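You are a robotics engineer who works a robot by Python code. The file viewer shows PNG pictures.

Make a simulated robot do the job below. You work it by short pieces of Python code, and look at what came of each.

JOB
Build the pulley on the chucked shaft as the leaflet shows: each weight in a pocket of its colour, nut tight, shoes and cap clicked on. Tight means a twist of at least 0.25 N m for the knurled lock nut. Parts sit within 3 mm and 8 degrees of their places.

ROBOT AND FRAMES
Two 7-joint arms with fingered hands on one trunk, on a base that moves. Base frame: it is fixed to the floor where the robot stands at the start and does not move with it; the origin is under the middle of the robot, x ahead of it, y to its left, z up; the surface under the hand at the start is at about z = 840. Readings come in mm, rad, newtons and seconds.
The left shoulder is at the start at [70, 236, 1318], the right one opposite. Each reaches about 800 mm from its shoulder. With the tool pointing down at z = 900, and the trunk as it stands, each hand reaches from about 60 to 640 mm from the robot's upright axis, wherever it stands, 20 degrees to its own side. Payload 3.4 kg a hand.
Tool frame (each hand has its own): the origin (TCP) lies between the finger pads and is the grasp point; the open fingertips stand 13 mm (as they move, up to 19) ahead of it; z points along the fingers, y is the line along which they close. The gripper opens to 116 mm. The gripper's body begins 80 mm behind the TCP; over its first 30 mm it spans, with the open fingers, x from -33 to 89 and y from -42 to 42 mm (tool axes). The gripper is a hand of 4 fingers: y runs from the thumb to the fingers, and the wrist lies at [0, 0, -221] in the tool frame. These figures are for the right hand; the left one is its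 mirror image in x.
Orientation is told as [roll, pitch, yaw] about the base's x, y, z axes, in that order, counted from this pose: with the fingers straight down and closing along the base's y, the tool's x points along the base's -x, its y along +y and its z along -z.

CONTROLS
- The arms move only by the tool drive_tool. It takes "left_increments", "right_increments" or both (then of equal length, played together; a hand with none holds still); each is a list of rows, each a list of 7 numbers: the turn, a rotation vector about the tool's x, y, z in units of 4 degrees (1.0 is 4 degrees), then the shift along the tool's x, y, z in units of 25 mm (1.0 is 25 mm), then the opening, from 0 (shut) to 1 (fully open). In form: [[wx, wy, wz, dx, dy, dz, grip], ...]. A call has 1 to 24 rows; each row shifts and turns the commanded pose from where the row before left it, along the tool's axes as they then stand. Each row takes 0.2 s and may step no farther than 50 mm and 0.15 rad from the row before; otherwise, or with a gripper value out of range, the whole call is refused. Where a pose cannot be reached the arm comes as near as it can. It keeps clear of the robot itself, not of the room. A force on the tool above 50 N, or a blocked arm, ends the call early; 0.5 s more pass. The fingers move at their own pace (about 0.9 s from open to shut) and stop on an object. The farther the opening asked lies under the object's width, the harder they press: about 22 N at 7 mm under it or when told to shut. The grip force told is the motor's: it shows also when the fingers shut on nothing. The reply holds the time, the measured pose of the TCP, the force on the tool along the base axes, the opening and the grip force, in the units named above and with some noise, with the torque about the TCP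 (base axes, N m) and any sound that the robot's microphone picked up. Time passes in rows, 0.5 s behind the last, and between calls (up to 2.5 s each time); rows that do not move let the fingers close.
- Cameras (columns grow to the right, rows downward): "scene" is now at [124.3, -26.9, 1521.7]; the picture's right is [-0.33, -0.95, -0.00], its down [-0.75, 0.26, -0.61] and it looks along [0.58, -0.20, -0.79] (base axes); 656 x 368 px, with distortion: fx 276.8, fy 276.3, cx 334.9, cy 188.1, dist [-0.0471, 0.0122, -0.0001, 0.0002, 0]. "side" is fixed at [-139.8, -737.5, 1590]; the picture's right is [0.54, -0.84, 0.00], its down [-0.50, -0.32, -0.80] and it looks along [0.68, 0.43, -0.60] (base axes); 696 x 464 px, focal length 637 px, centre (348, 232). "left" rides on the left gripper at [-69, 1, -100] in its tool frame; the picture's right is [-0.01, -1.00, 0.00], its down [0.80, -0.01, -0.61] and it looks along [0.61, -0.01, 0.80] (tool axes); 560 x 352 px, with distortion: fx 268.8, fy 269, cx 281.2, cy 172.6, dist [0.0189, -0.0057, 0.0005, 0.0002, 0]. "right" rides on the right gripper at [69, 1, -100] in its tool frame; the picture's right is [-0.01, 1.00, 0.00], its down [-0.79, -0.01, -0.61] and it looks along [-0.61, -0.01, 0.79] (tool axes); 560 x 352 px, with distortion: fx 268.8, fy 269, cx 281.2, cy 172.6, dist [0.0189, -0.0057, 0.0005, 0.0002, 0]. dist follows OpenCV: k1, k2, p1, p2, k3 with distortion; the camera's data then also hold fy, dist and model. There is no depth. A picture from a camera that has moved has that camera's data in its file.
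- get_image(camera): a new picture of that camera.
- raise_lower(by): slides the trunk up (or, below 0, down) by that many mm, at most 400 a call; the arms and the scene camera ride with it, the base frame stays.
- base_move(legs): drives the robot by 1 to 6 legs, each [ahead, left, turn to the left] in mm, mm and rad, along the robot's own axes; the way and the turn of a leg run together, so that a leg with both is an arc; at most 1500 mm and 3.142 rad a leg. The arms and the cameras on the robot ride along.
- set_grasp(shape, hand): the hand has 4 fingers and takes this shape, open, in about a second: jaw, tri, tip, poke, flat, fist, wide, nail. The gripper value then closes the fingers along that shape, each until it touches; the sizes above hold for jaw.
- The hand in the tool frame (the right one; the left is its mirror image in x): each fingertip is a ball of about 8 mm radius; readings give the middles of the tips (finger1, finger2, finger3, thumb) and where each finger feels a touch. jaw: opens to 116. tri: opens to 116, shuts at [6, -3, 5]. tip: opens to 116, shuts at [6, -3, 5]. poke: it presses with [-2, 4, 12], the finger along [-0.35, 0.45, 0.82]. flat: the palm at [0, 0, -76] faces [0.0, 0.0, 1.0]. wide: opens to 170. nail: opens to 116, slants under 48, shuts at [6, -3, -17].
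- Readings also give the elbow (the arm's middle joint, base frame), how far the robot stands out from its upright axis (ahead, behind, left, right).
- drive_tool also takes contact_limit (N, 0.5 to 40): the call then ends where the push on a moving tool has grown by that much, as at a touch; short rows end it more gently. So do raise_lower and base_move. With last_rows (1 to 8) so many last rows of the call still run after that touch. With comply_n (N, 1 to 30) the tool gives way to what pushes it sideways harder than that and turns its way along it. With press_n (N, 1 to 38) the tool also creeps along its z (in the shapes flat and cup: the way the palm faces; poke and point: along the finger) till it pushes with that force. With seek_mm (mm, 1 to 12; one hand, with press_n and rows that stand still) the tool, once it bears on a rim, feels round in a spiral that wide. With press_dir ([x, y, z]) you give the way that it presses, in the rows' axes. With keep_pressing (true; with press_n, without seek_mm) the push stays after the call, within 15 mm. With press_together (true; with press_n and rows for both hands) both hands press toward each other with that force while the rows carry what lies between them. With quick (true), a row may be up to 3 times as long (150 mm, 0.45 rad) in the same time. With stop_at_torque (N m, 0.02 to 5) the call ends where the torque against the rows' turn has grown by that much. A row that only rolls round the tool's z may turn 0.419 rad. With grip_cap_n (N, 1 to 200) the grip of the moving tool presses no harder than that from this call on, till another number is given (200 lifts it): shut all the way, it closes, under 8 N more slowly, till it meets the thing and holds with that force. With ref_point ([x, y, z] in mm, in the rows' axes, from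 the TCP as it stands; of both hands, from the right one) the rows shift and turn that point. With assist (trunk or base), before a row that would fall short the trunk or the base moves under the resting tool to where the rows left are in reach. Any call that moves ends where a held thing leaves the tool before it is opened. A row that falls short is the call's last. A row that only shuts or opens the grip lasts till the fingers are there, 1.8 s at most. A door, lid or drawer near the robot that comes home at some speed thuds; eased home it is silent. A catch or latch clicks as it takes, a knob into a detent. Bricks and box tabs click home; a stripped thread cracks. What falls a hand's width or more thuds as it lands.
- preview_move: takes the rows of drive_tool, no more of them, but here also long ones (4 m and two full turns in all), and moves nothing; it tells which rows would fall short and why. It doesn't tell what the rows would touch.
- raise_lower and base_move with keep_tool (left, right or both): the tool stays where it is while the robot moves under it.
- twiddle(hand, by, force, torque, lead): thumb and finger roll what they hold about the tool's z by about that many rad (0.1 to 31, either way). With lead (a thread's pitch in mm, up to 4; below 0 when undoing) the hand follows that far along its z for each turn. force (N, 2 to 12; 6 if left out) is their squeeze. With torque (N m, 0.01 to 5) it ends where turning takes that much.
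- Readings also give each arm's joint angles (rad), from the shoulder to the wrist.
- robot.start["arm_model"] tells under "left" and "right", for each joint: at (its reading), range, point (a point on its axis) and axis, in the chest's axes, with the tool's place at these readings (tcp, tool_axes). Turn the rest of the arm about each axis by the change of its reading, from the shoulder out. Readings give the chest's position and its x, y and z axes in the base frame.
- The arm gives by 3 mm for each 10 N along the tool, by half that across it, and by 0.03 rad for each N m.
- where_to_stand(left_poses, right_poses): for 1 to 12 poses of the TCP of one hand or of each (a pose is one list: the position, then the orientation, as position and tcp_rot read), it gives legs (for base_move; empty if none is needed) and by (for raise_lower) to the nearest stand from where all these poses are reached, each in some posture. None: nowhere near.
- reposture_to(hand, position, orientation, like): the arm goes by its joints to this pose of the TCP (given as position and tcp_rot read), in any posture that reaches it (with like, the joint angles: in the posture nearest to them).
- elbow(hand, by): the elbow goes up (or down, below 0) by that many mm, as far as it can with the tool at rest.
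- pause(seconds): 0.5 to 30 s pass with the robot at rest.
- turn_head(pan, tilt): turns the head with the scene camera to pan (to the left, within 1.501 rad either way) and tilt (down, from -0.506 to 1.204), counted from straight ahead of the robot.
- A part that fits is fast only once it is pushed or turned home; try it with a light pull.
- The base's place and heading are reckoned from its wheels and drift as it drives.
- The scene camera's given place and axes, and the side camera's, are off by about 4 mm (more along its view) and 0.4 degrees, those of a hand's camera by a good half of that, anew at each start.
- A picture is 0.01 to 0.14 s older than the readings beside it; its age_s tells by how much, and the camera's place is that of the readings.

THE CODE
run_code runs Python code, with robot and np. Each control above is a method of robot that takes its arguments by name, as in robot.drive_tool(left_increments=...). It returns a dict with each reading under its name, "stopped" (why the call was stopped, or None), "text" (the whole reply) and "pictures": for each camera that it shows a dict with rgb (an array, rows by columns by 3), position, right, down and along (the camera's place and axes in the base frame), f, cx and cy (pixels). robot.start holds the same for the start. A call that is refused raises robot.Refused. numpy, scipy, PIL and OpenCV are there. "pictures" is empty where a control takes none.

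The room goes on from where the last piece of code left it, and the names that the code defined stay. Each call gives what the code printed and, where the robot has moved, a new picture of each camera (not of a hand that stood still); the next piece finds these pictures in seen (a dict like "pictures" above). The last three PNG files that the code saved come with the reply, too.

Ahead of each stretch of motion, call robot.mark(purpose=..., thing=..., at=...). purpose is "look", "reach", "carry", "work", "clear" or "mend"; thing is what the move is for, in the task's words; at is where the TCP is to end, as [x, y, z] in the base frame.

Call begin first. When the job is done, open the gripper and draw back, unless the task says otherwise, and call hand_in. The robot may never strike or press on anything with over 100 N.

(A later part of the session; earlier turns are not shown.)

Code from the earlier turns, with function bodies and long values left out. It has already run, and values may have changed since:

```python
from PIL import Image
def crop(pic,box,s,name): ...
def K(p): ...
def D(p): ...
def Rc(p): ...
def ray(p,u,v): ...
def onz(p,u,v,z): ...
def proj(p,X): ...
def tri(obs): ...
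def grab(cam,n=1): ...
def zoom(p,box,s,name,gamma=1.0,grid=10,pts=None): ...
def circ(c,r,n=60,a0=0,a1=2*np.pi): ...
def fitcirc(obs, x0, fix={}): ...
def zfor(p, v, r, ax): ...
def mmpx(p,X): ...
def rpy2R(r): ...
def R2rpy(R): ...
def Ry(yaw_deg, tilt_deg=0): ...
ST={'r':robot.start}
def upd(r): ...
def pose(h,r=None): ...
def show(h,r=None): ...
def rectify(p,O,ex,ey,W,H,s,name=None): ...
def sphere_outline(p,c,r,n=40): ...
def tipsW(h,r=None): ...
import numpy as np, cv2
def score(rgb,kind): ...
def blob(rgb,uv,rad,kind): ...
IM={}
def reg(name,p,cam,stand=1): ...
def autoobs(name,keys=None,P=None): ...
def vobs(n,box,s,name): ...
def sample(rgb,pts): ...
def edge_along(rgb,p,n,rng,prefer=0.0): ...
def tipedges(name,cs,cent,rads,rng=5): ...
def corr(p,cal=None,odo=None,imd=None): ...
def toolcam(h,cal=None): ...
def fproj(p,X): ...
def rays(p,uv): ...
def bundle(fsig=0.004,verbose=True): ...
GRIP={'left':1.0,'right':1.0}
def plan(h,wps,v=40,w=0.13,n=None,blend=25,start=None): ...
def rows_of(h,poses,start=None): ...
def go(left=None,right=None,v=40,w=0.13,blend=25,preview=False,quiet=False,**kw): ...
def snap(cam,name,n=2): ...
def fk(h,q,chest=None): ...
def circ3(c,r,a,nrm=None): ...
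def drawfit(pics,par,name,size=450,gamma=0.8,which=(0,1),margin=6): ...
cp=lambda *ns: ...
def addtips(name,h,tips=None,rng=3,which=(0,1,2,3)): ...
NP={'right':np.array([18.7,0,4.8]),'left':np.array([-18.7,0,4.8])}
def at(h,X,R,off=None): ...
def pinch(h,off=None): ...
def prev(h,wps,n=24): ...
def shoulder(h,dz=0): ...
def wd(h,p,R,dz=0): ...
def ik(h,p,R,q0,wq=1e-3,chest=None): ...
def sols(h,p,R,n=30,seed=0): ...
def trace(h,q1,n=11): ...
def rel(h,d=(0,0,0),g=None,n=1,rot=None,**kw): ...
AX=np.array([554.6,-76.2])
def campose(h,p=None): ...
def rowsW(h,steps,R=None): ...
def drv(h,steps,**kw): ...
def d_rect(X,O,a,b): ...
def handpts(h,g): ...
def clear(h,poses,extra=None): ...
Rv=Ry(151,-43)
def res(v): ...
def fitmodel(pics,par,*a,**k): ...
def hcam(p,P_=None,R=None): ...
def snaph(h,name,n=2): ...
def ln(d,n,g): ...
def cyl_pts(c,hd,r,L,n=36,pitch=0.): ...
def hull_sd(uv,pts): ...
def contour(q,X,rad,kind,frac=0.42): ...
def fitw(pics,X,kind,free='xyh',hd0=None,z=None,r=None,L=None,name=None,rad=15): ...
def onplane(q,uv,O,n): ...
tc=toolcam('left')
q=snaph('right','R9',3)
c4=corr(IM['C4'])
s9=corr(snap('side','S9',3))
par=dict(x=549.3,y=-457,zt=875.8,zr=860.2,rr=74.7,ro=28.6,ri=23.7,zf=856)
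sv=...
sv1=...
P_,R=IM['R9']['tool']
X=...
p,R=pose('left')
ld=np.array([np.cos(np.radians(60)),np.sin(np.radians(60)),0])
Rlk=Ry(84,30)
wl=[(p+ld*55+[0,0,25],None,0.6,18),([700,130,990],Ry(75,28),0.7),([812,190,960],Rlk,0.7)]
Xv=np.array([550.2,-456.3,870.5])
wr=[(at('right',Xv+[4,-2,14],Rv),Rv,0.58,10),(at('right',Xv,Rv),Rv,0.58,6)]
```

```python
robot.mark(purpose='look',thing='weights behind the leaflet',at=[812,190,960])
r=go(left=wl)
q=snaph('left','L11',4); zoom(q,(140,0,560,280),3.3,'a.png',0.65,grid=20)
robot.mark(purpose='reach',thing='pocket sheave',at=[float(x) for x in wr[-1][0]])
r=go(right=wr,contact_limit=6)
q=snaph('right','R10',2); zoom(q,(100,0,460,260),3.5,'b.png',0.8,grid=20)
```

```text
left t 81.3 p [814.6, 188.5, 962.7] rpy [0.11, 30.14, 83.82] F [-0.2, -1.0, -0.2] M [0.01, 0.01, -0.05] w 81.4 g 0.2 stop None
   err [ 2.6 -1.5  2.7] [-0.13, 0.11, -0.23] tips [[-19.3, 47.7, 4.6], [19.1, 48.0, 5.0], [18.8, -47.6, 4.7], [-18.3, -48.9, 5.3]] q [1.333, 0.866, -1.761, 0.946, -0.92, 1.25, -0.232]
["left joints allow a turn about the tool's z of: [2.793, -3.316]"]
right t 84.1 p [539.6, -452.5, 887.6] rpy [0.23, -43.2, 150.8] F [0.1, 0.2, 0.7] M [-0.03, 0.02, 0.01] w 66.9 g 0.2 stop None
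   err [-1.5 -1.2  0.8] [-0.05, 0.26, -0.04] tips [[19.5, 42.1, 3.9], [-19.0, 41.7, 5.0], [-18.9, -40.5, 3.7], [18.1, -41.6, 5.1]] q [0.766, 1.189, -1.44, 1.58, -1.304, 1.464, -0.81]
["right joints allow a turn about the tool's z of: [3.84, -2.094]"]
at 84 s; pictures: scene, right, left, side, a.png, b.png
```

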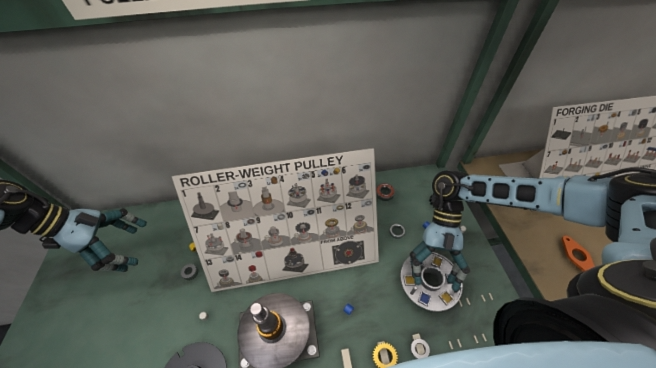

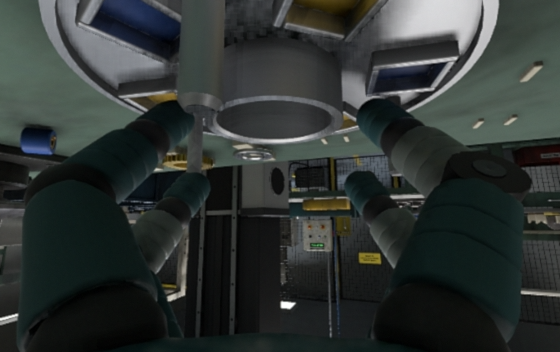

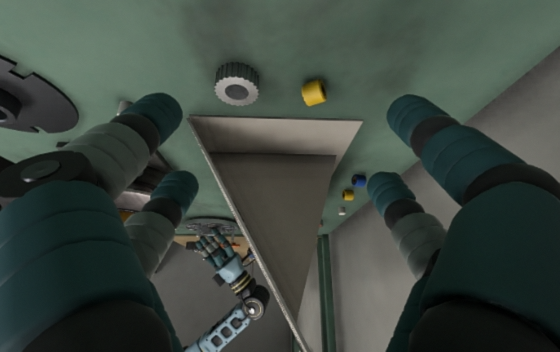

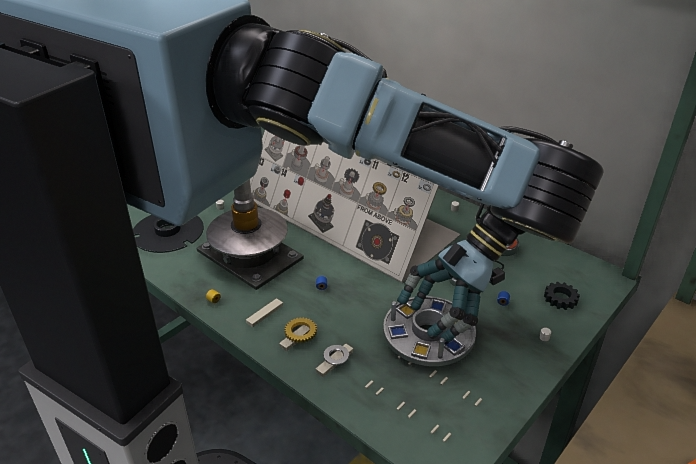

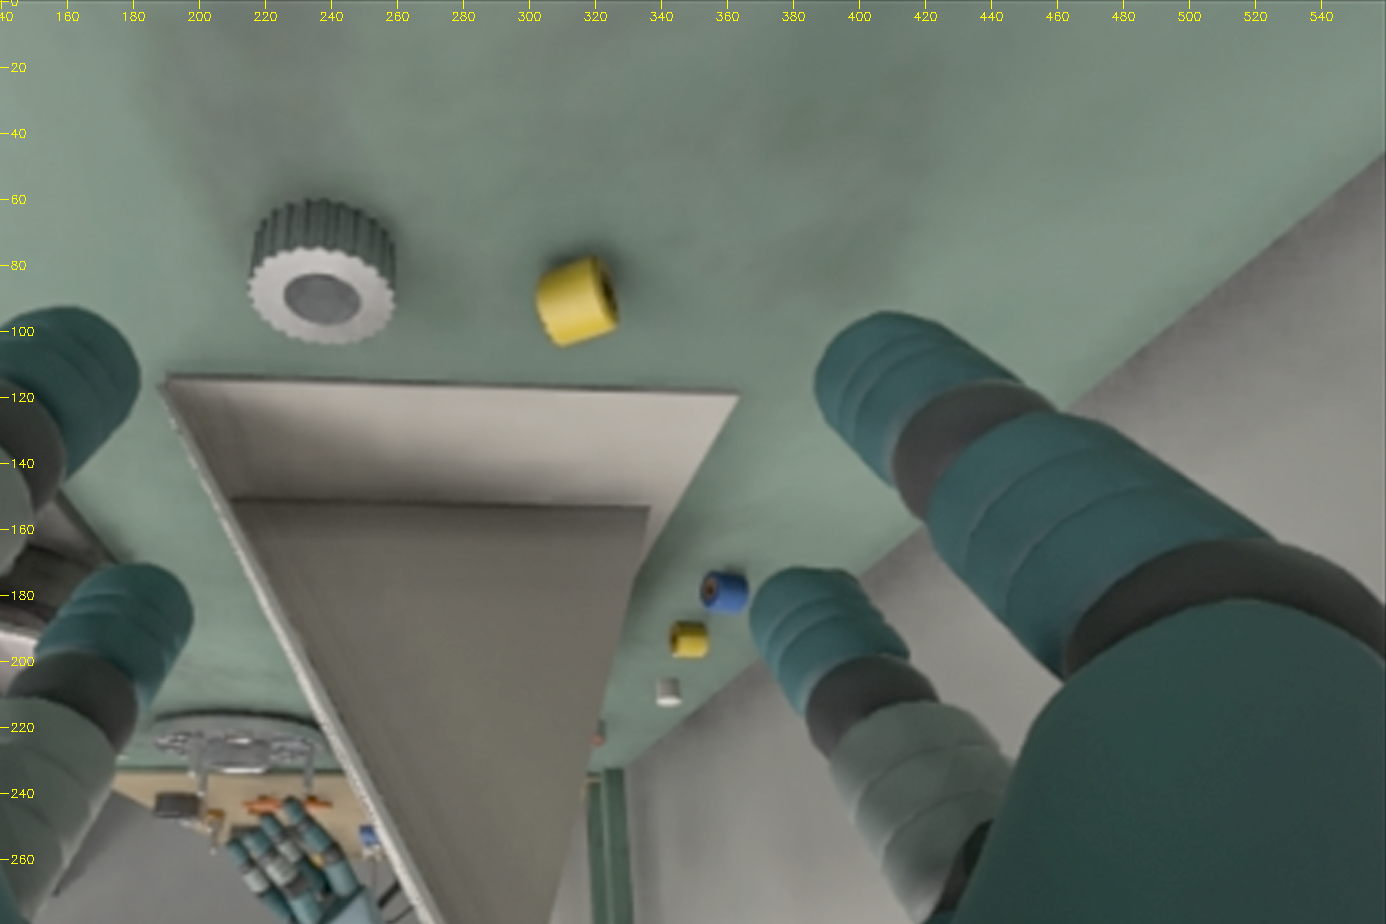

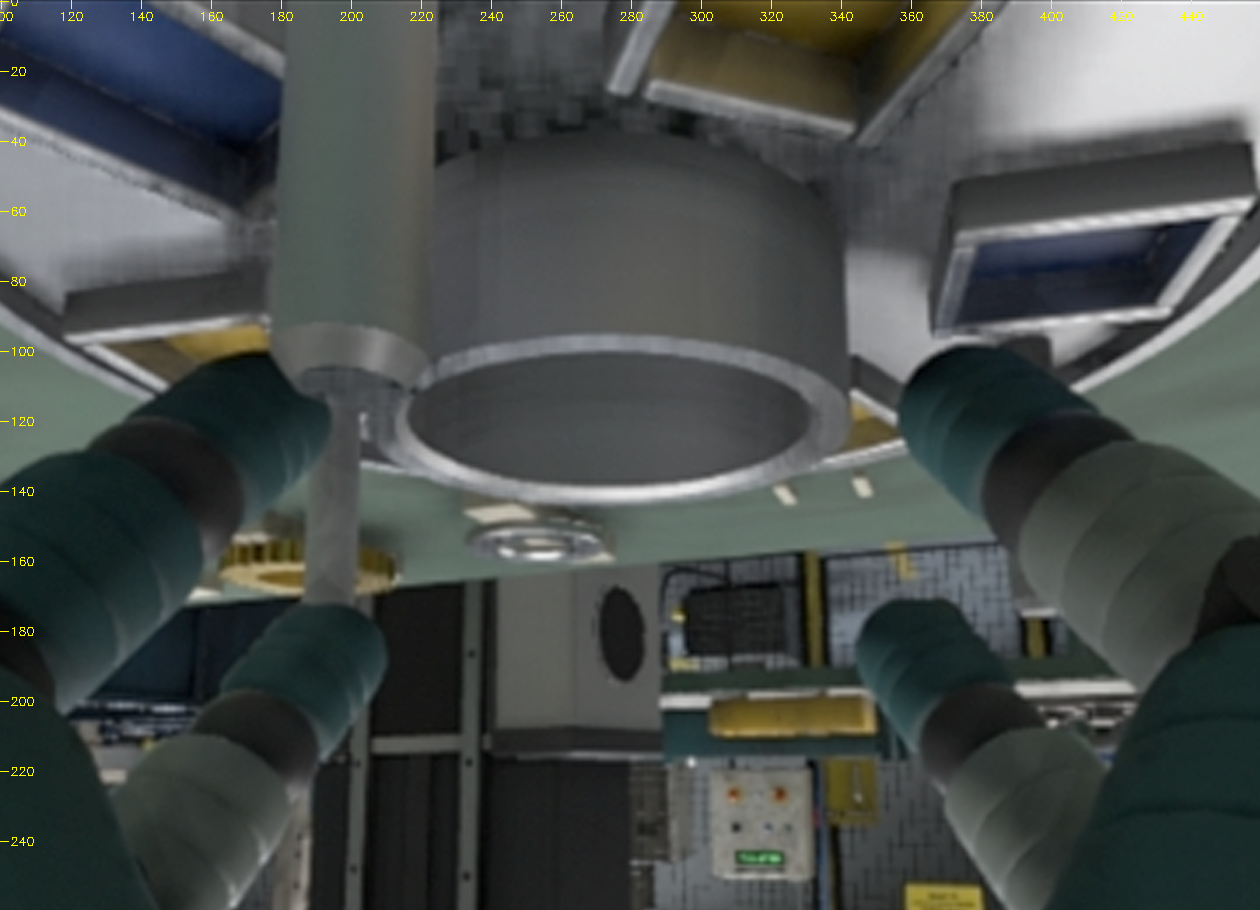

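```python
q=snaph('left','L11',4); print('blue3',onz(q,359,179,850.5),'yel3',onz(q,348,193.3,850.5),'shoeB',onz(q,342,209.5,848),'gusset',onz(q,336,153.3,843),onz(q,210,150.5,843),'edge',onz(q,470,119,840),onz(q,330,232,840))
q=snaph('right','R10',2); P_,R=IM['R10']['tool']; X=P_+R@NP['right']; print('pinch',X)
sv2=fitmodel([q],sv,[('zt','ri','all'),('zt','ro',[(-40,100),(110,250)]),('zr','rr',[(55,150),(-150,-55)])],['x','y','zt','zr'],rngs=(4,2,1.2),n=72); drawfit([q],sv2,'a.png',1000)
```

```text
blue3 [ 908.7 -127.1  850.5] yel3 [ 900.4 -199.8  850.5] shoeB [ 902.9 -325.7  848. ] gusset [865.5 -45.8 843. ] [696.4 -21.5 843. ] edge [1004.9   18.1  840. ] [ 897.7 -651.1  840. ]
pinch [ 549.3 -456.9  871.4]
{'x': 550.1, 'y': -456.82, 'zt': 875.04, 'zr': 858.67, 'rr': 73.68, 'ro': 27.74, 'ri': 24.11, 'zf': 854.56} n 154 mad 0.40
at 84 s; pictures: a.png
```

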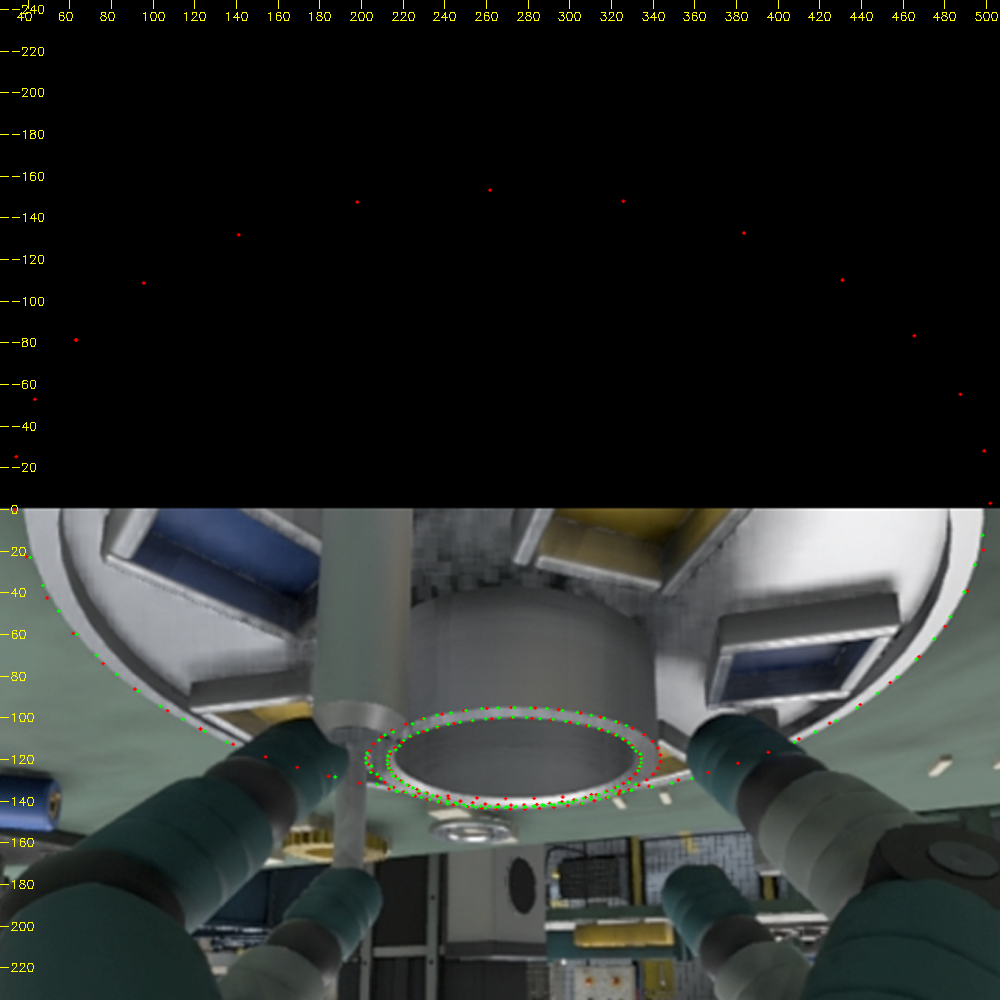

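```python
r=drv('right',[((0.8,0.1,-1.0),0.52),((0,0,-1.3),0.47),((0,0,0),0.0)],grip_cap_n=200)
r=drv('right',[((0,0,0),0.0)])
robot.mark(purpose='carry',thing='pocket sheave',at=[554,-90,960])
r=drv('right',[((0,0,3),0),((0,0,6),0),((0,0,10),0),((0,0,8),0)])
q=snaph('right','R11',2); zoom(q,(0,0,560,260),2.5,'b.png',0.8,grid=20)
```

```text
right t 85.5 p [541.2, -453.0, 885.3] rpy [0.17, -43.09, 150.97] F [1.4, 1.7, 1.4] M [0.02, 0.01, -0.02] w 47.0 g 0.0 stop None
   tips [[19.4, 34.8, 5.2], [-20.1, 25.1, 4.2], [-18.5, -25.5, 3.6], [17.7, -34.4, 3.9]] [] [[21.4, 34.1, 7.8], None, None, [19.7, -30.9, 6.3]]
right t 86.4 p [541.2, -452.9, 885.3] rpy [0.17, -43.09, 150.97] F [-0.4, 0.2, 0.5] M [0.01, 0.02, -0.04] w 39.8 g 0.1 stop None
   tips [[19.2, 34.6, 3.7], [-19.3, 13.2, 4.2], [-19.2, -16.2, 3.9], [17.7, -34.4, 3.9]] [] [[21.4, 33.6, 8.1], None, None, [21.5, -32.5, 7.8]]
right t 87.8 p [541.0, -452.0, 910.6] rpy [0.17, -43.09, 151.03] F [-0.6, -0.3, -5.3] M [0.0, 0.05, 0.02] w 34.2 g 22.4 stop None
   tips [[18.9, 32.1, 5.6], [-19.0, 1.0, 1.0], [-19.2, -10.3, 2.1], [18.9, -30.8, 3.6]] [] [[19.6, 28.0, 4.1], None, None, [18.0, -27.4, 3.8]]
at 88 s; pictures: scene, right, side, b.png
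```

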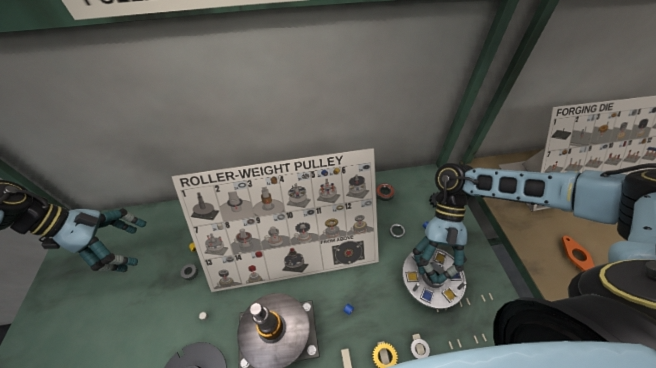

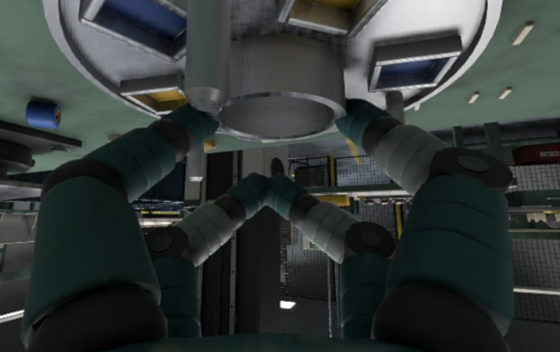

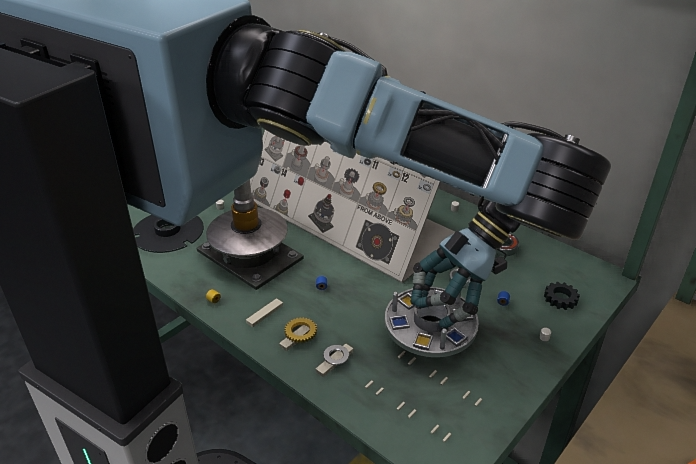

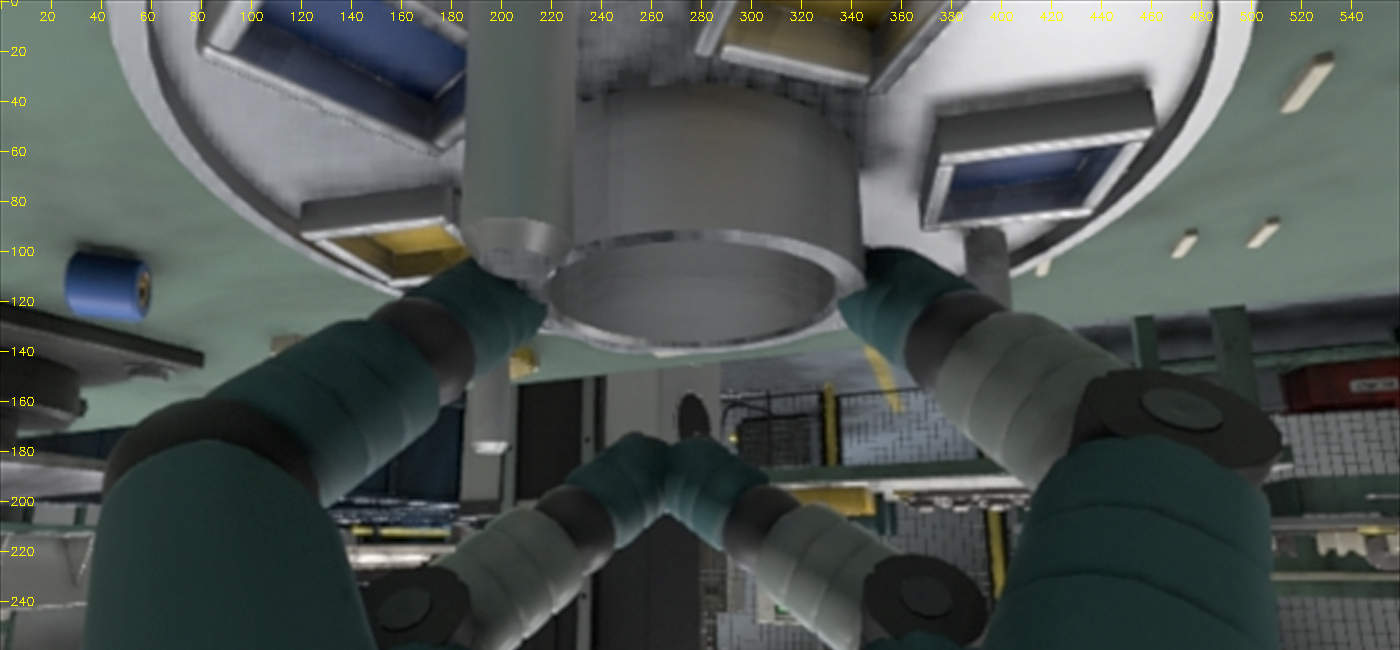

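```python
q=snaph('right','R11',2); P_,R=IM['R11']['tool']; X=P_+R@NP['right']; print('pinch',X)
par=dict(x=X[0],y=X[1],zt=X[2]+4,rr=73.7,ro=27.9,ri=24.1,tx=0,ty=0)
circs=[('zt','ri','all'),('zt','ro',[(-40,60),(130,230)]),('zt-16.3','rr',[(55,140),(-140,-55)])]
sv3=fitmodel([q],par,circs,['x','y','zt','tx','ty'],rngs=(6,4,2,1.2),n=72)
zoom(q,(30,0,530,200),2.8,'a.png',0.8,grid=20,pts=sv3['_draw'][0])
print(ST['r']['right_touch'])
```

```text
pinch [ 550.4 -457.3  894.4]
{'x': 548.71, 'y': -456.83, 'zt': 896.39, 'rr': 73.7, 'ro': 27.9, 'ri': 24.1, 'tx': -0.82, 'ty': -1.69} n 118 mad 0.29
[[19.6, 28.0, 4.1], None, None, [18.0, -27.4, 3.8]]
at 88 s; pictures: a.png
```

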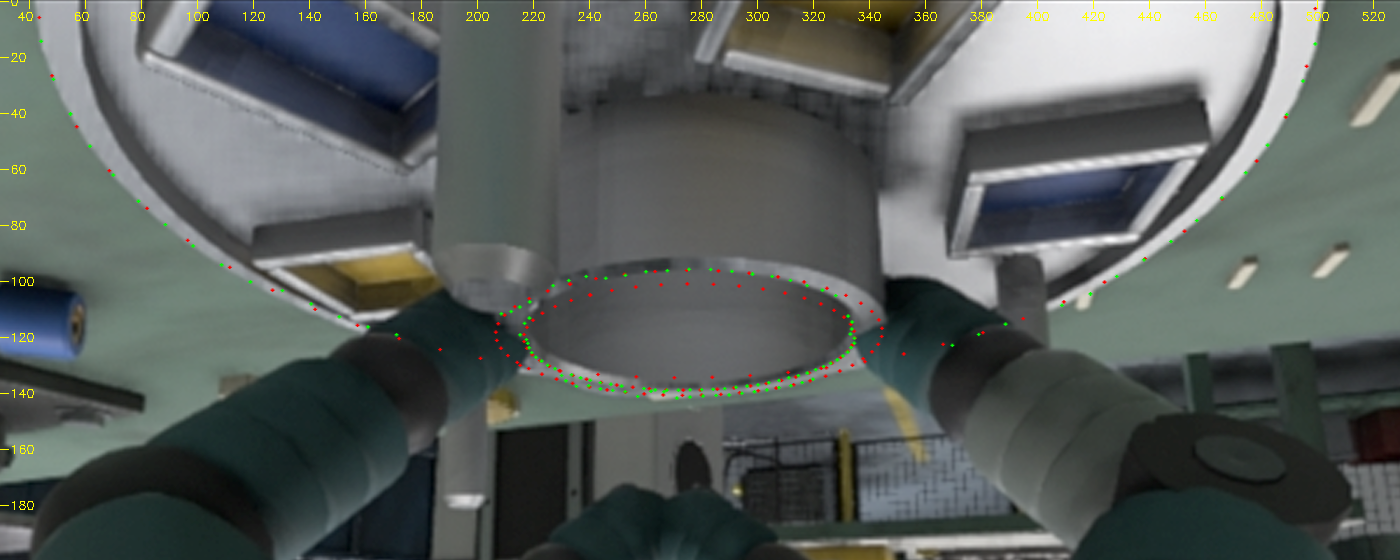

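```python
robot.mark(purpose='mend',thing='pocket sheave',at=[541,-452.5,883])
r=drv('right',[((0,0,-7),0),((0,0,-7),0),((0,0,-3),0),((0,0,-2),0),((0,0,-2),0),((0,0,-1.5),0),((0,0,-1),0)],contact_limit=7)
print(pinch('right'))
r=drv('right',[((0,0,0),0.51)])
q=snaph('right','R12',2); P_,R=IM['R12']['tool']; X=P_+R@NP['right']; print('pinch',X)
circs=[('zt','ri','all'),('zt','ro',[(-40,60),(130,230)]),('zt-16.3','rr',[(55,140),(-140,-55)])]
sv3=fitmodel([q],dict(x=550,y=-456.5,zt=875,rr=73.7,ro=27.9,ri=24.1),circs,['x','y','zt'],rngs=(3,2,1.2),n=72)
zoom(q,(30,0,530,200),2.8,'a.png',0.8,grid=20,pts=sv3['_draw'][0])
```

```text
right t 89.7 p [543.3, -452.3, 889.5] rpy [0.4, -42.86, 150.92] F [-1.0, -0.5, -1.6] M [-0.05, 0.09, 0.0] w 34.2 g 22.2 stop None
   tips [[18.5, 33.3, 4.5], [-19.0, 1.0, 1.0], [-19.2, -10.3, 2.1], [18.9, -30.8, 3.6]] [] [[18.7, 28.2, 3.7], None, None, [17.5, -25.5, 4.7]]
[ 552.4 -457.4  873.3]
right t 91.1 p [543.4, -452.0, 889.0] rpy [0.11, -42.8, 150.97] F [-0.2, 0.0, 1.0] M [-0.02, 0.03, 0.0] w 59.3 g 0.0 stop None
   tips [[19.0, 37.9, 5.3], [-19.5, 36.8, 3.5], [-18.3, -37.5, 4.8], [18.3, -38.1, 3.8]] [] None
pinch [ 552.2 -457.2  872.4]
{'x': 551.71, 'y': -458.24, 'zt': 875.14, 'rr': 73.7, 'ro': 27.9, 'ri': 24.1} n 140 mad 0.49
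at 91 s; pictures: scene, right, side, a.png
```

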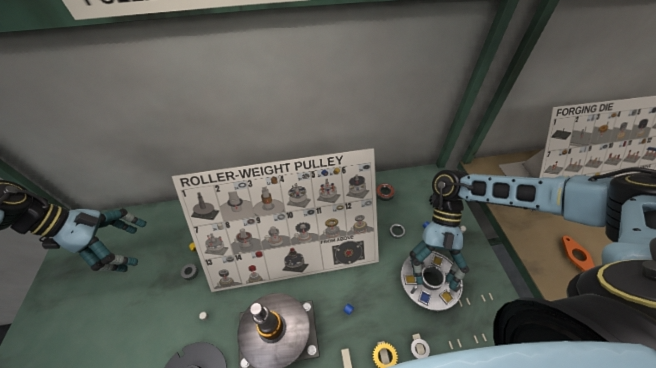

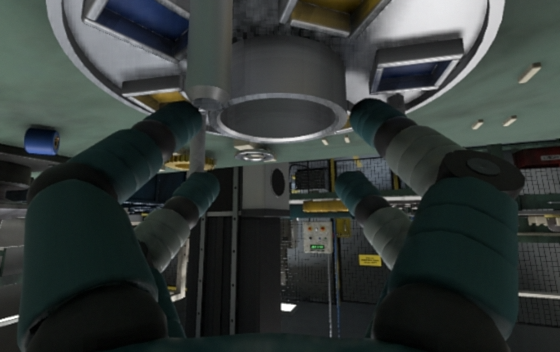

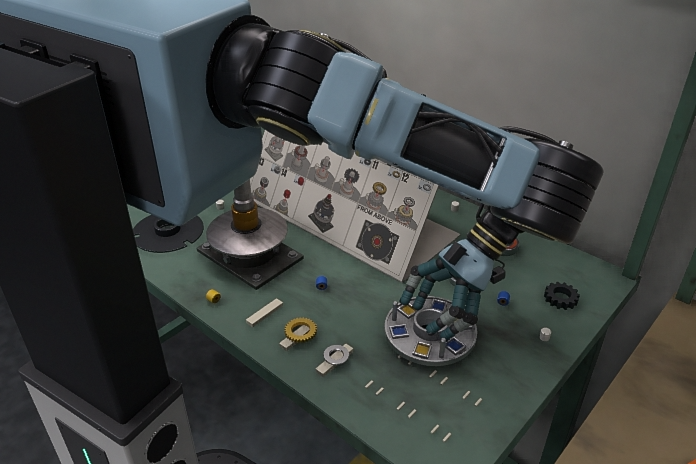

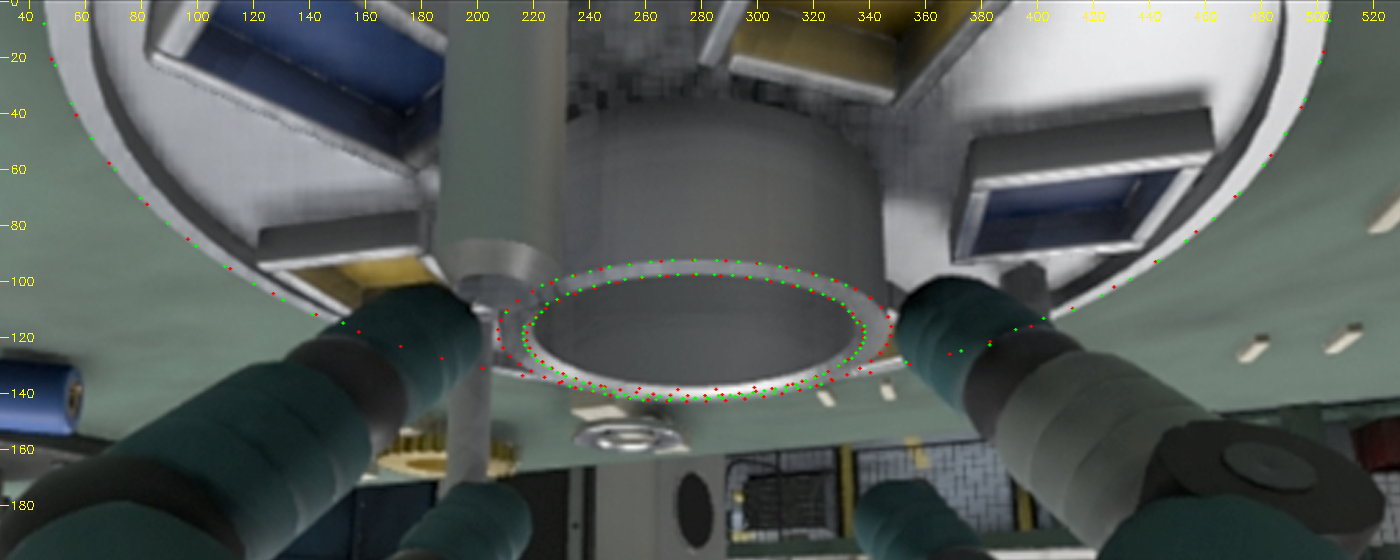

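```python
def shut(h,cap=None,first=(),fmin=4):
    kw={} if cap is None else dict(grip_cap_n=cap)
    r=drv(h,list(first)+[((0,0,0),0.0)],**kw)
    for i in range(5):
        if r[h+'_grasp_force']>=fmin: break
        r=drv(h,[((0,0,0),0.0)]*3)
    return r
r=drv('right',[((-0.4,-0.8,-2.5),0.51),((0,0,-1.8),0.49),((0,0,-1.2),0.45)],contact_limit=6)
print(pinch('right'))
r=shut('right',fmin=18)
robot.mark(purpose='carry',thing='pocket sheave',at=[554,-90,960])
r=drv('right',[((0,0,3),0),((0,0,6),0),((0,0,10),0),((0,0,8),0)])
q=snaph('right','R13',2); P_,R=IM['R13']['tool']; X=P_+R@NP['right']; print('pinch',X)
sv3=fitmodel([q],dict(x=X[0],y=X[1],zt=X[2]+7,rr=73.7,ro=27.9,ri=24.1,tx=0,ty=0),circs,['x','y','zt','tx','ty'],rngs=(3,2,1.2),n=72)
zoom(q,(30,0,530,200),2.8,'a.png',0.8,grid=20,pts=sv3['_draw'][0])
```

```text
right t 92.3 p [541.6, -451.9, 884.8] rpy [0.11, -42.8, 151.03] F [-0.1, -0.9, 5.2] M [0.03, -0.07, -0.04] w 50.7 g 0.1 stop None
   tips [[18.6, 34.7, 4.0], [-18.9, 33.6, 4.4], [-18.8, -32.6, 4.3], [19.5, -32.6, 5.3]] [] [[20.9, 32.6, 7.0], None, None, [22.3, -33.4, 7.9]]
[ 550.7 -457.   868.6]
right t 93.1 p [541.7, -451.8, 884.8] rpy [0.0, -42.74, 151.03] F [-0.3, -0.4, 4.8] M [0.03, -0.07, -0.02] w 44.3 g 0.0 stop None
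   tips [[18.6, 34.7, 4.0], [-19.0, 23.6, 5.4], [-19.0, -23.7, 5.5], [19.5, -32.6, 5.3]] [] [[20.6, 32.5, 6.6], None, None, [22.2, -33.9, 7.7]]
right t 94.4 p [541.7, -451.8, 884.8] rpy [0.0, -42.74, 151.03] F [-0.7, -1.2, 3.6] M [0.02, -0.06, -0.05] w 32.1 g 15.3 stop None
   tips [[18.6, 34.7, 4.0], [-18.6, 6.4, 6.2], [-19.2, -8.0, 5.9], [19.5, -32.6, 5.3]] [] [[20.9, 33.5, 7.3], None, None, [20.6, -33.6, 7.9]]
right t 95.1 p [541.0, -451.1, 883.0] rpy [0.23, -42.8, 150.97] F [-0.1, 1.7, 1.3] M [-0.02, 0.02, 0.01] w 31.0 g 21.8 stop None
   tips [[19.6, 33.0, 3.8], [-19.2, 4.6, 4.1], [-19.3, -6.2, 4.0], [18.1, -31.3, 3.6]] [] [[18.7, 27.7, 4.0], None, None, [19.0, -25.7, 3.7]]
right t 96.4 p [542.1, -452.7, 909.6] rpy [0.11, -42.8, 151.03] F [0.6, 0.4, -4.7] M [0.01, 0.04, -0.02] w 30.5 g 21.8 stop None
   tips [[19.6, 33.0, 3.8], [-19.2, 4.6, 4.1], [-19.3, -6.2, 4.0], [18.1, -31.3, 3.6]] [] [[18.2, 27.5, 3.8], None, None, [18.7, -26.0, 4.0]]
pinch [ 551.4 -457.7  893.3]
{'x': 551.35, 'y': -459.43, 'zt': 900.15, 'rr': 73.7, 'ro': 27.9, 'ri': 24.1, 'tx': 0.09, 'ty': -0.25} n 136 mad 0.25
at 96 s; pictures: scene, right, side, a.png
```

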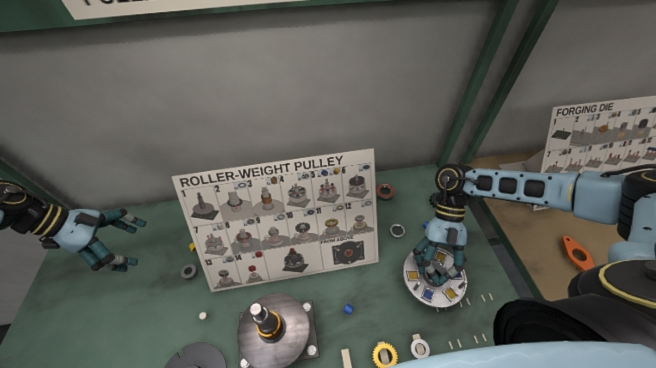

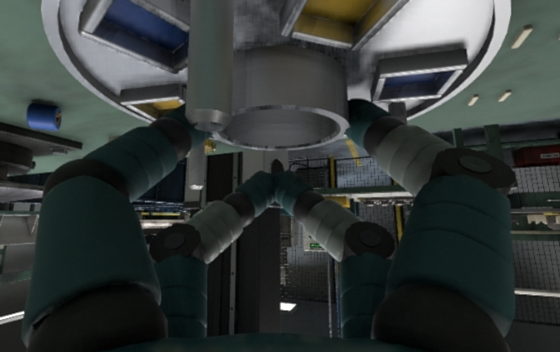

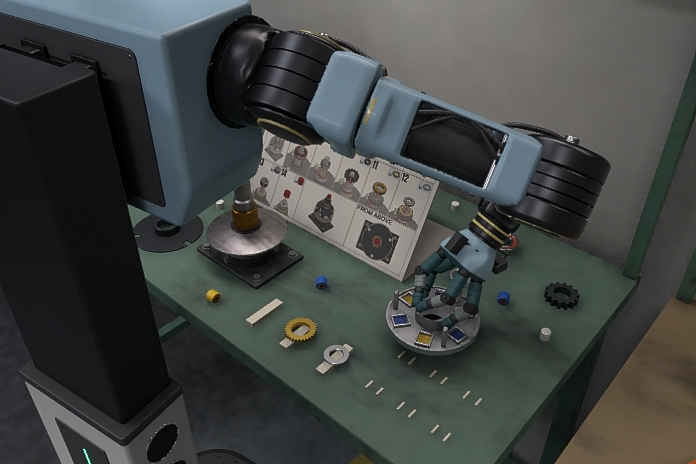

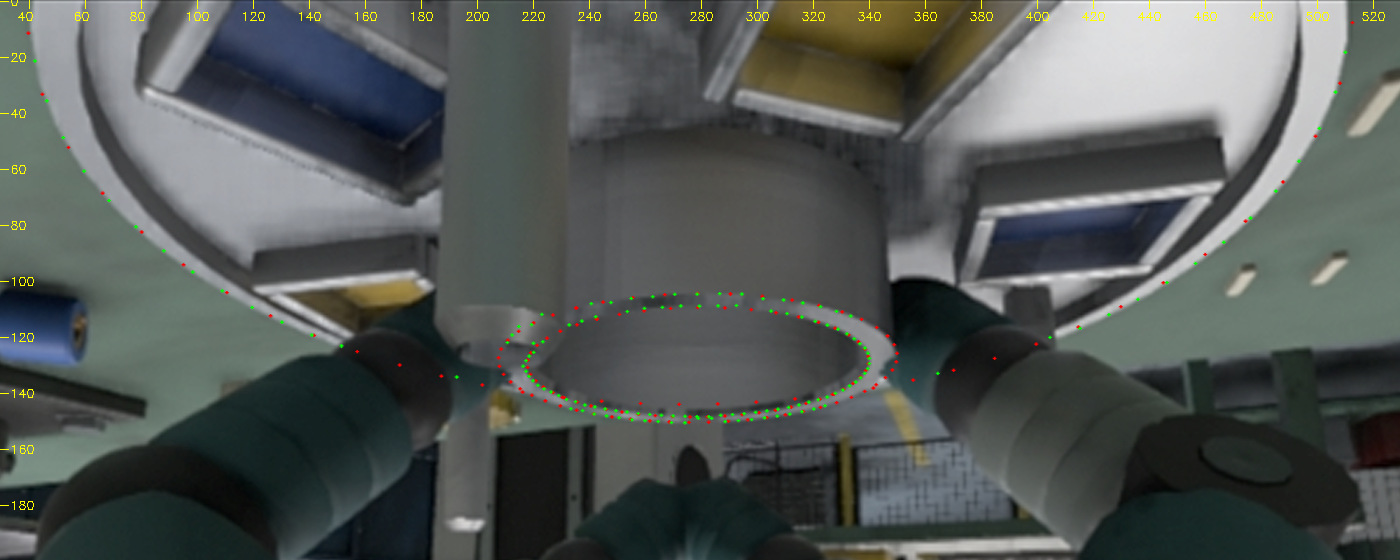

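```python
SH=(np.array([sv3['x'],sv3['y'],sv3['zt']])-P_)@R; print('hub top in tool',SH)
Rv2=Ry(100,-42.8)
wr=[(at('right',[560,-420,1000],Ry(148,-42.8),SH),Ry(148,-42.8),None),(at('right',[566,-240,1112],Ry(128,-42.8),SH),Ry(128,-42.8),None),(at('right',[*AX,1107],Rv2,SH),Rv2,None,22)]
GRIP['right']=0.0
clear('right',[(p,R,0.45) for p,R,g in plan('right',wr+[(at('right',[*AX,947],Rv2,SH),Rv2,None)],n=80)])
r=go(right=wr,v=28,preview=True)
if 'every row' in r['text']:
    robot.mark(purpose='carry',thing='pocket sheave',at=[float(x) for x in at('right',[*AX,947],Rv2,SH)])
    r=go(right=wr,v=28); print(r.get('right_touch'))
```

```text
hub top in tool [14.6  1.6 -0.8]
right clear {'leaf': 86, 'shaft': 8, 'table': 50, 'disc': 24, 'wall': 178} wrist dist 280 435
21 rows; every row is in reach
right fingertips at the last pose, as now bent (base frame): [[524.0, -82.0, 1102.0], [548.0, -50.0, 1128.0], [557.0, -48.0, 1128.0], [587.0, -71.0, 1102.0]]
right t 102.2 p [554.0, -65.8, 1118.4] rpy [0.17, -42.86, 99.75] F [0.4, 0.3, -5.5] M [0.06, 0.02, 0.0] w 30.4 g 21.8 stop None
   err [-0.2 -1.   2. ] [0.03, 0.13, -0.13] tips [[19.6, 33.0, 3.8], [-19.2, 4.6, 4.1], [-19.3, -6.2, 4.0], [18.7, -31.0, 3.9]] q [1.203, 0.665, -1.389, 2.346, -1.726, 0.99, 1.442]
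["right joints allow a turn about the tool's z of: [1.571, -4.363]"]
[[19.4, 28.3, 3.7], None, None, [17.5, -25.7, 4.4]]
at 102 s; pictures: scene, right, side
```

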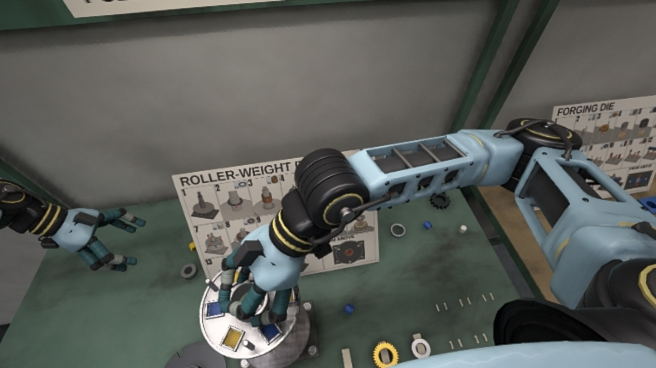

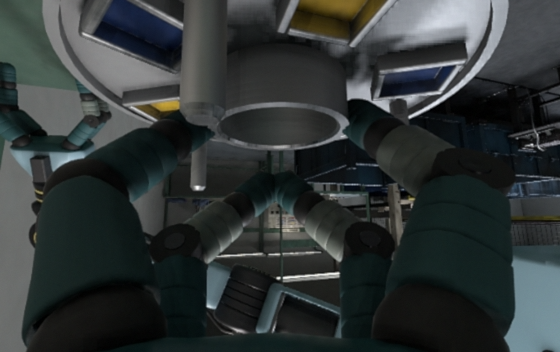

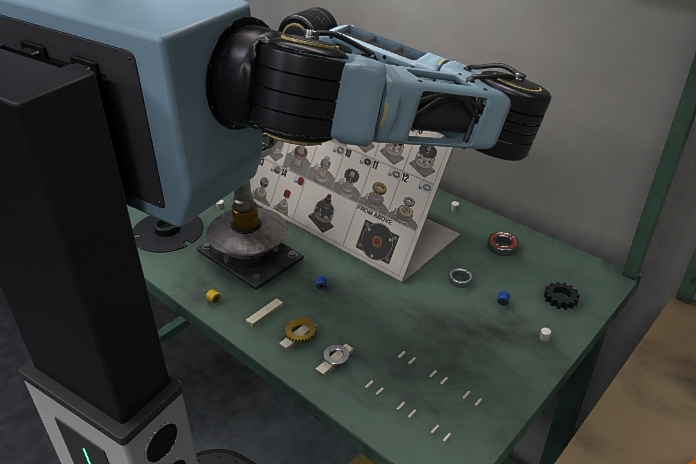

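```python
q=snaph('right','R14',1); P_,R=IM['R14']['tool']; X=P_+R@SH; print('hub',X)
d=np.r_[AX-X[:2],0]
r=drv('right',[(d*0.6+[0,0,-6],0),(d*0.4+[0,0,-12],0)]+ln((0,0,-56),4,0)+[((0,0,-8),0)])
r=drv('right',ln((0,0,-28),6,0),contact_limit=6)
q=snaph('right','R15',2); P_,R=IM['R15']['tool']; X=P_+R@SH; print('hub',X)
sv4=fitmodel([q],dict(x=X[0],y=X[1],zt=X[2],rr=73.7,ro=27.9,ri=24.1,tx=0,ty=0),[('zt','ri',[(-40,110)]),('zt','ro',[(-40,60)]),('zt-16.3','rr',[(55,125),(-125,-55)])],['x','y','zt','tx','ty'],rngs=(3,2,1.2),n=72)
ax3=lambda z,r:circ([*AX,z],r,40)
zoom(q,(30,0,530,352),2.8,'a.png',0.6,grid=20,pts=sv4['_draw'][0]+[fproj(q,np.vstack([ax3(1018,14.3),ax3(1057.5,8.5)]))])
```

```text
hub [ 555.   -76.5 1109.4]
right t 104.1 p [553.7, -64.8, 1034.9] rpy [0.17, -42.86, 99.75] F [0.0, -2.1, -5.0] M [0.07, 0.0, -0.01] w 30.4 g 22.4 stop None
   tips [[19.6, 33.0, 3.8], [-19.2, 4.6, 4.1], [-19.3, -6.2, 4.0], [18.7, -31.0, 3.9]] [] [[19.6, 27.9, 4.6], None, None, [18.5, -25.6, 4.1]]
right t 105.8 p [555.3, -64.4, 1005.6] rpy [0.29, -42.86, 99.75] F [0.4, 0.3, -3.8] M [0.07, 0.01, -0.01] w 30.4 g 22.1 stop None
   tips [[19.6, 33.0, 3.8], [-19.2, 4.6, 4.1], [-19.3, -6.2, 4.0], [18.5, -31.0, 4.4]] [] [[17.9, 27.1, 4.1], None, None, [18.0, -26.9, 4.0]]
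hub [555.7 -76.1 996.1]
{'x': 556.18, 'y': -76.13, 'zt': 995.45, 'rr': 73.7, 'ro': 27.9, 'ri': 24.1, 'tx': 0.78, 'ty': 0.27} n 75 mad 0.26
at 106 s; pictures: scene, right, side, a.png
```

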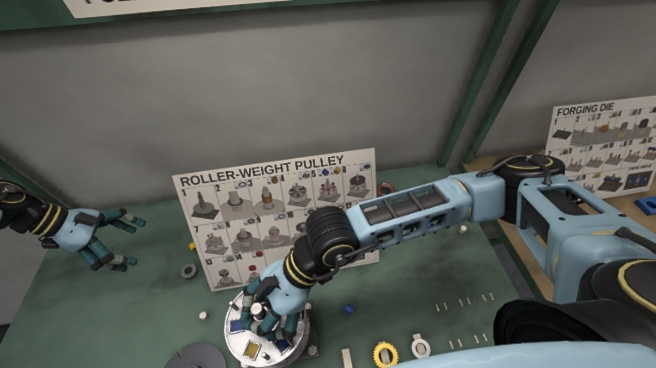

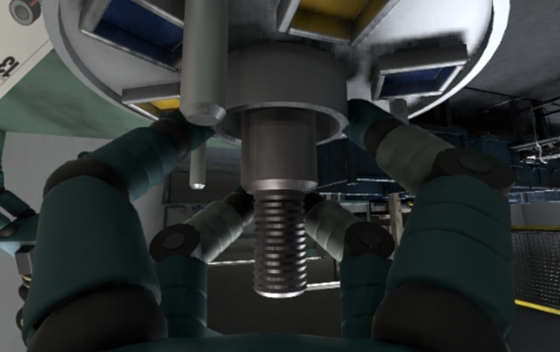

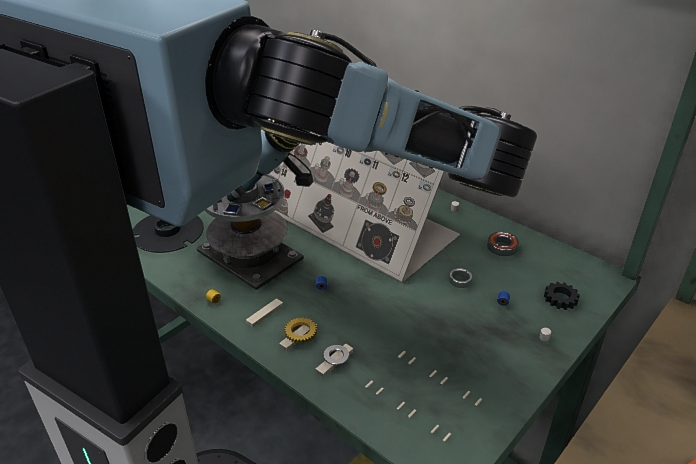

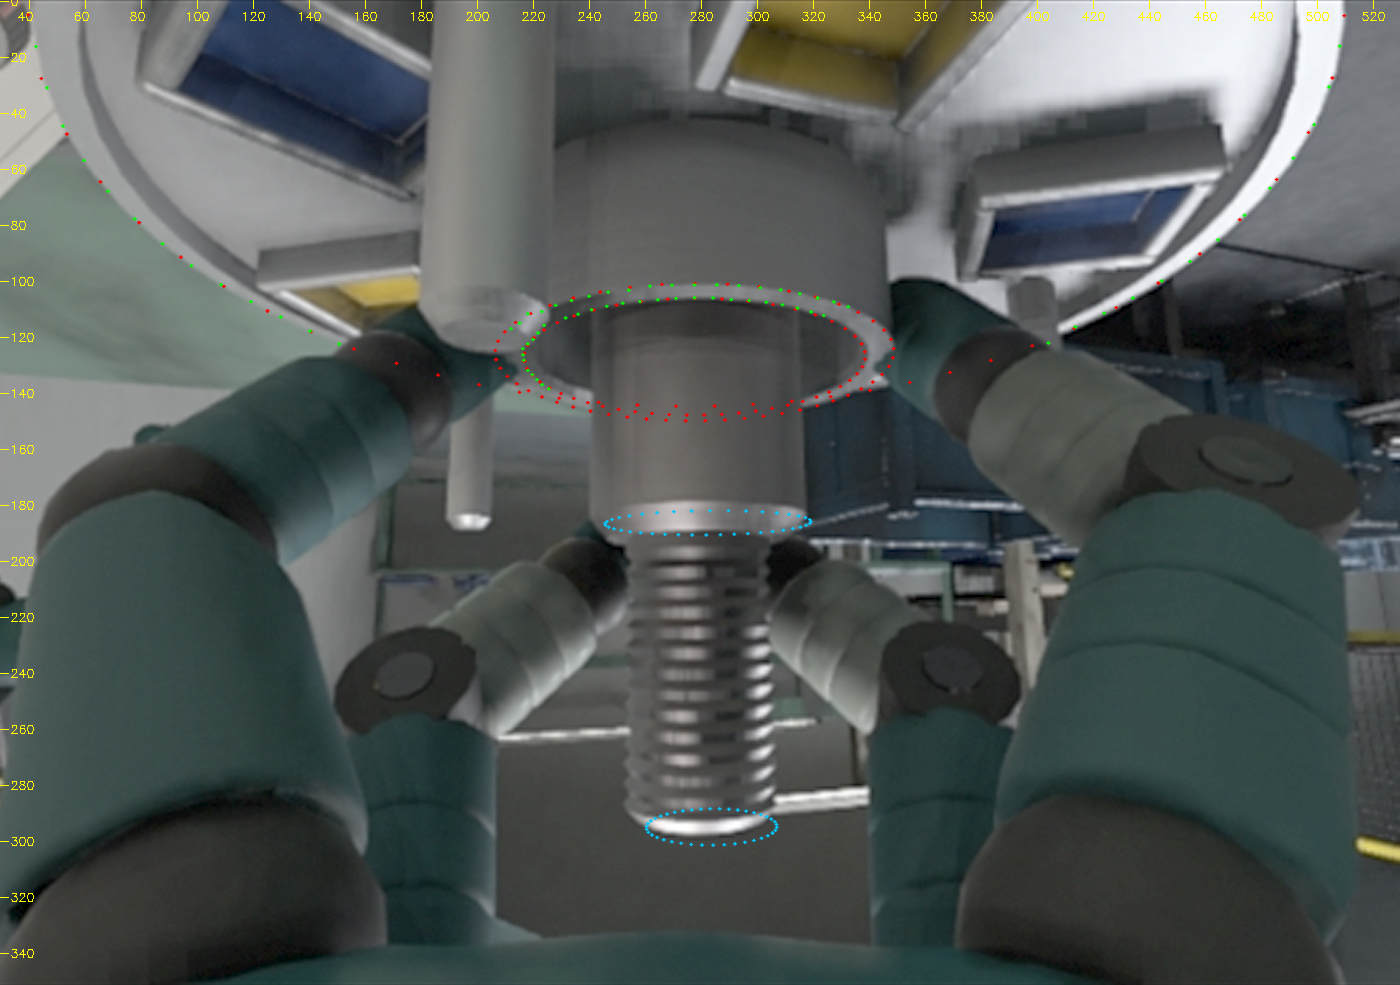

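```python
r=drv('right',ln((-0.2,0,-54),18,0),contact_limit=7)
q=snaph('right','R16',2); P_,R=IM['R16']['tool']; X=P_+R@SH; print('hub',X)
zoom(q,(30,0,530,352),2.8,'a.png',0.6,grid=20)
```

```text
right t 110.2 p [553.9, -63.7, 959.0] rpy [0.23, -42.8, 99.75] F [-1.6, -0.1, -4.7] M [0.02, -0.01, 0.02] w 30.7 g 22.0 stop stopped in row 18 (right hand): the force on the tool changed by as much as was asked; the commanded pose now lies on the row's line, as far along as the tool got
   tips [[19.6, 33.0, 3.8], [-19.2, 4.6, 4.1], [-19.3, -6.2, 4.0], [18.2, -31.3, 3.2]] [] [[18.8, 28.2, 3.8], [-14.1, 13.0, -17.9], None, [17.9, -25.4, 3.9]]
hub [554.9 -75.6 949.5]
at 110 s; pictures: scene, right, side, a.png
```

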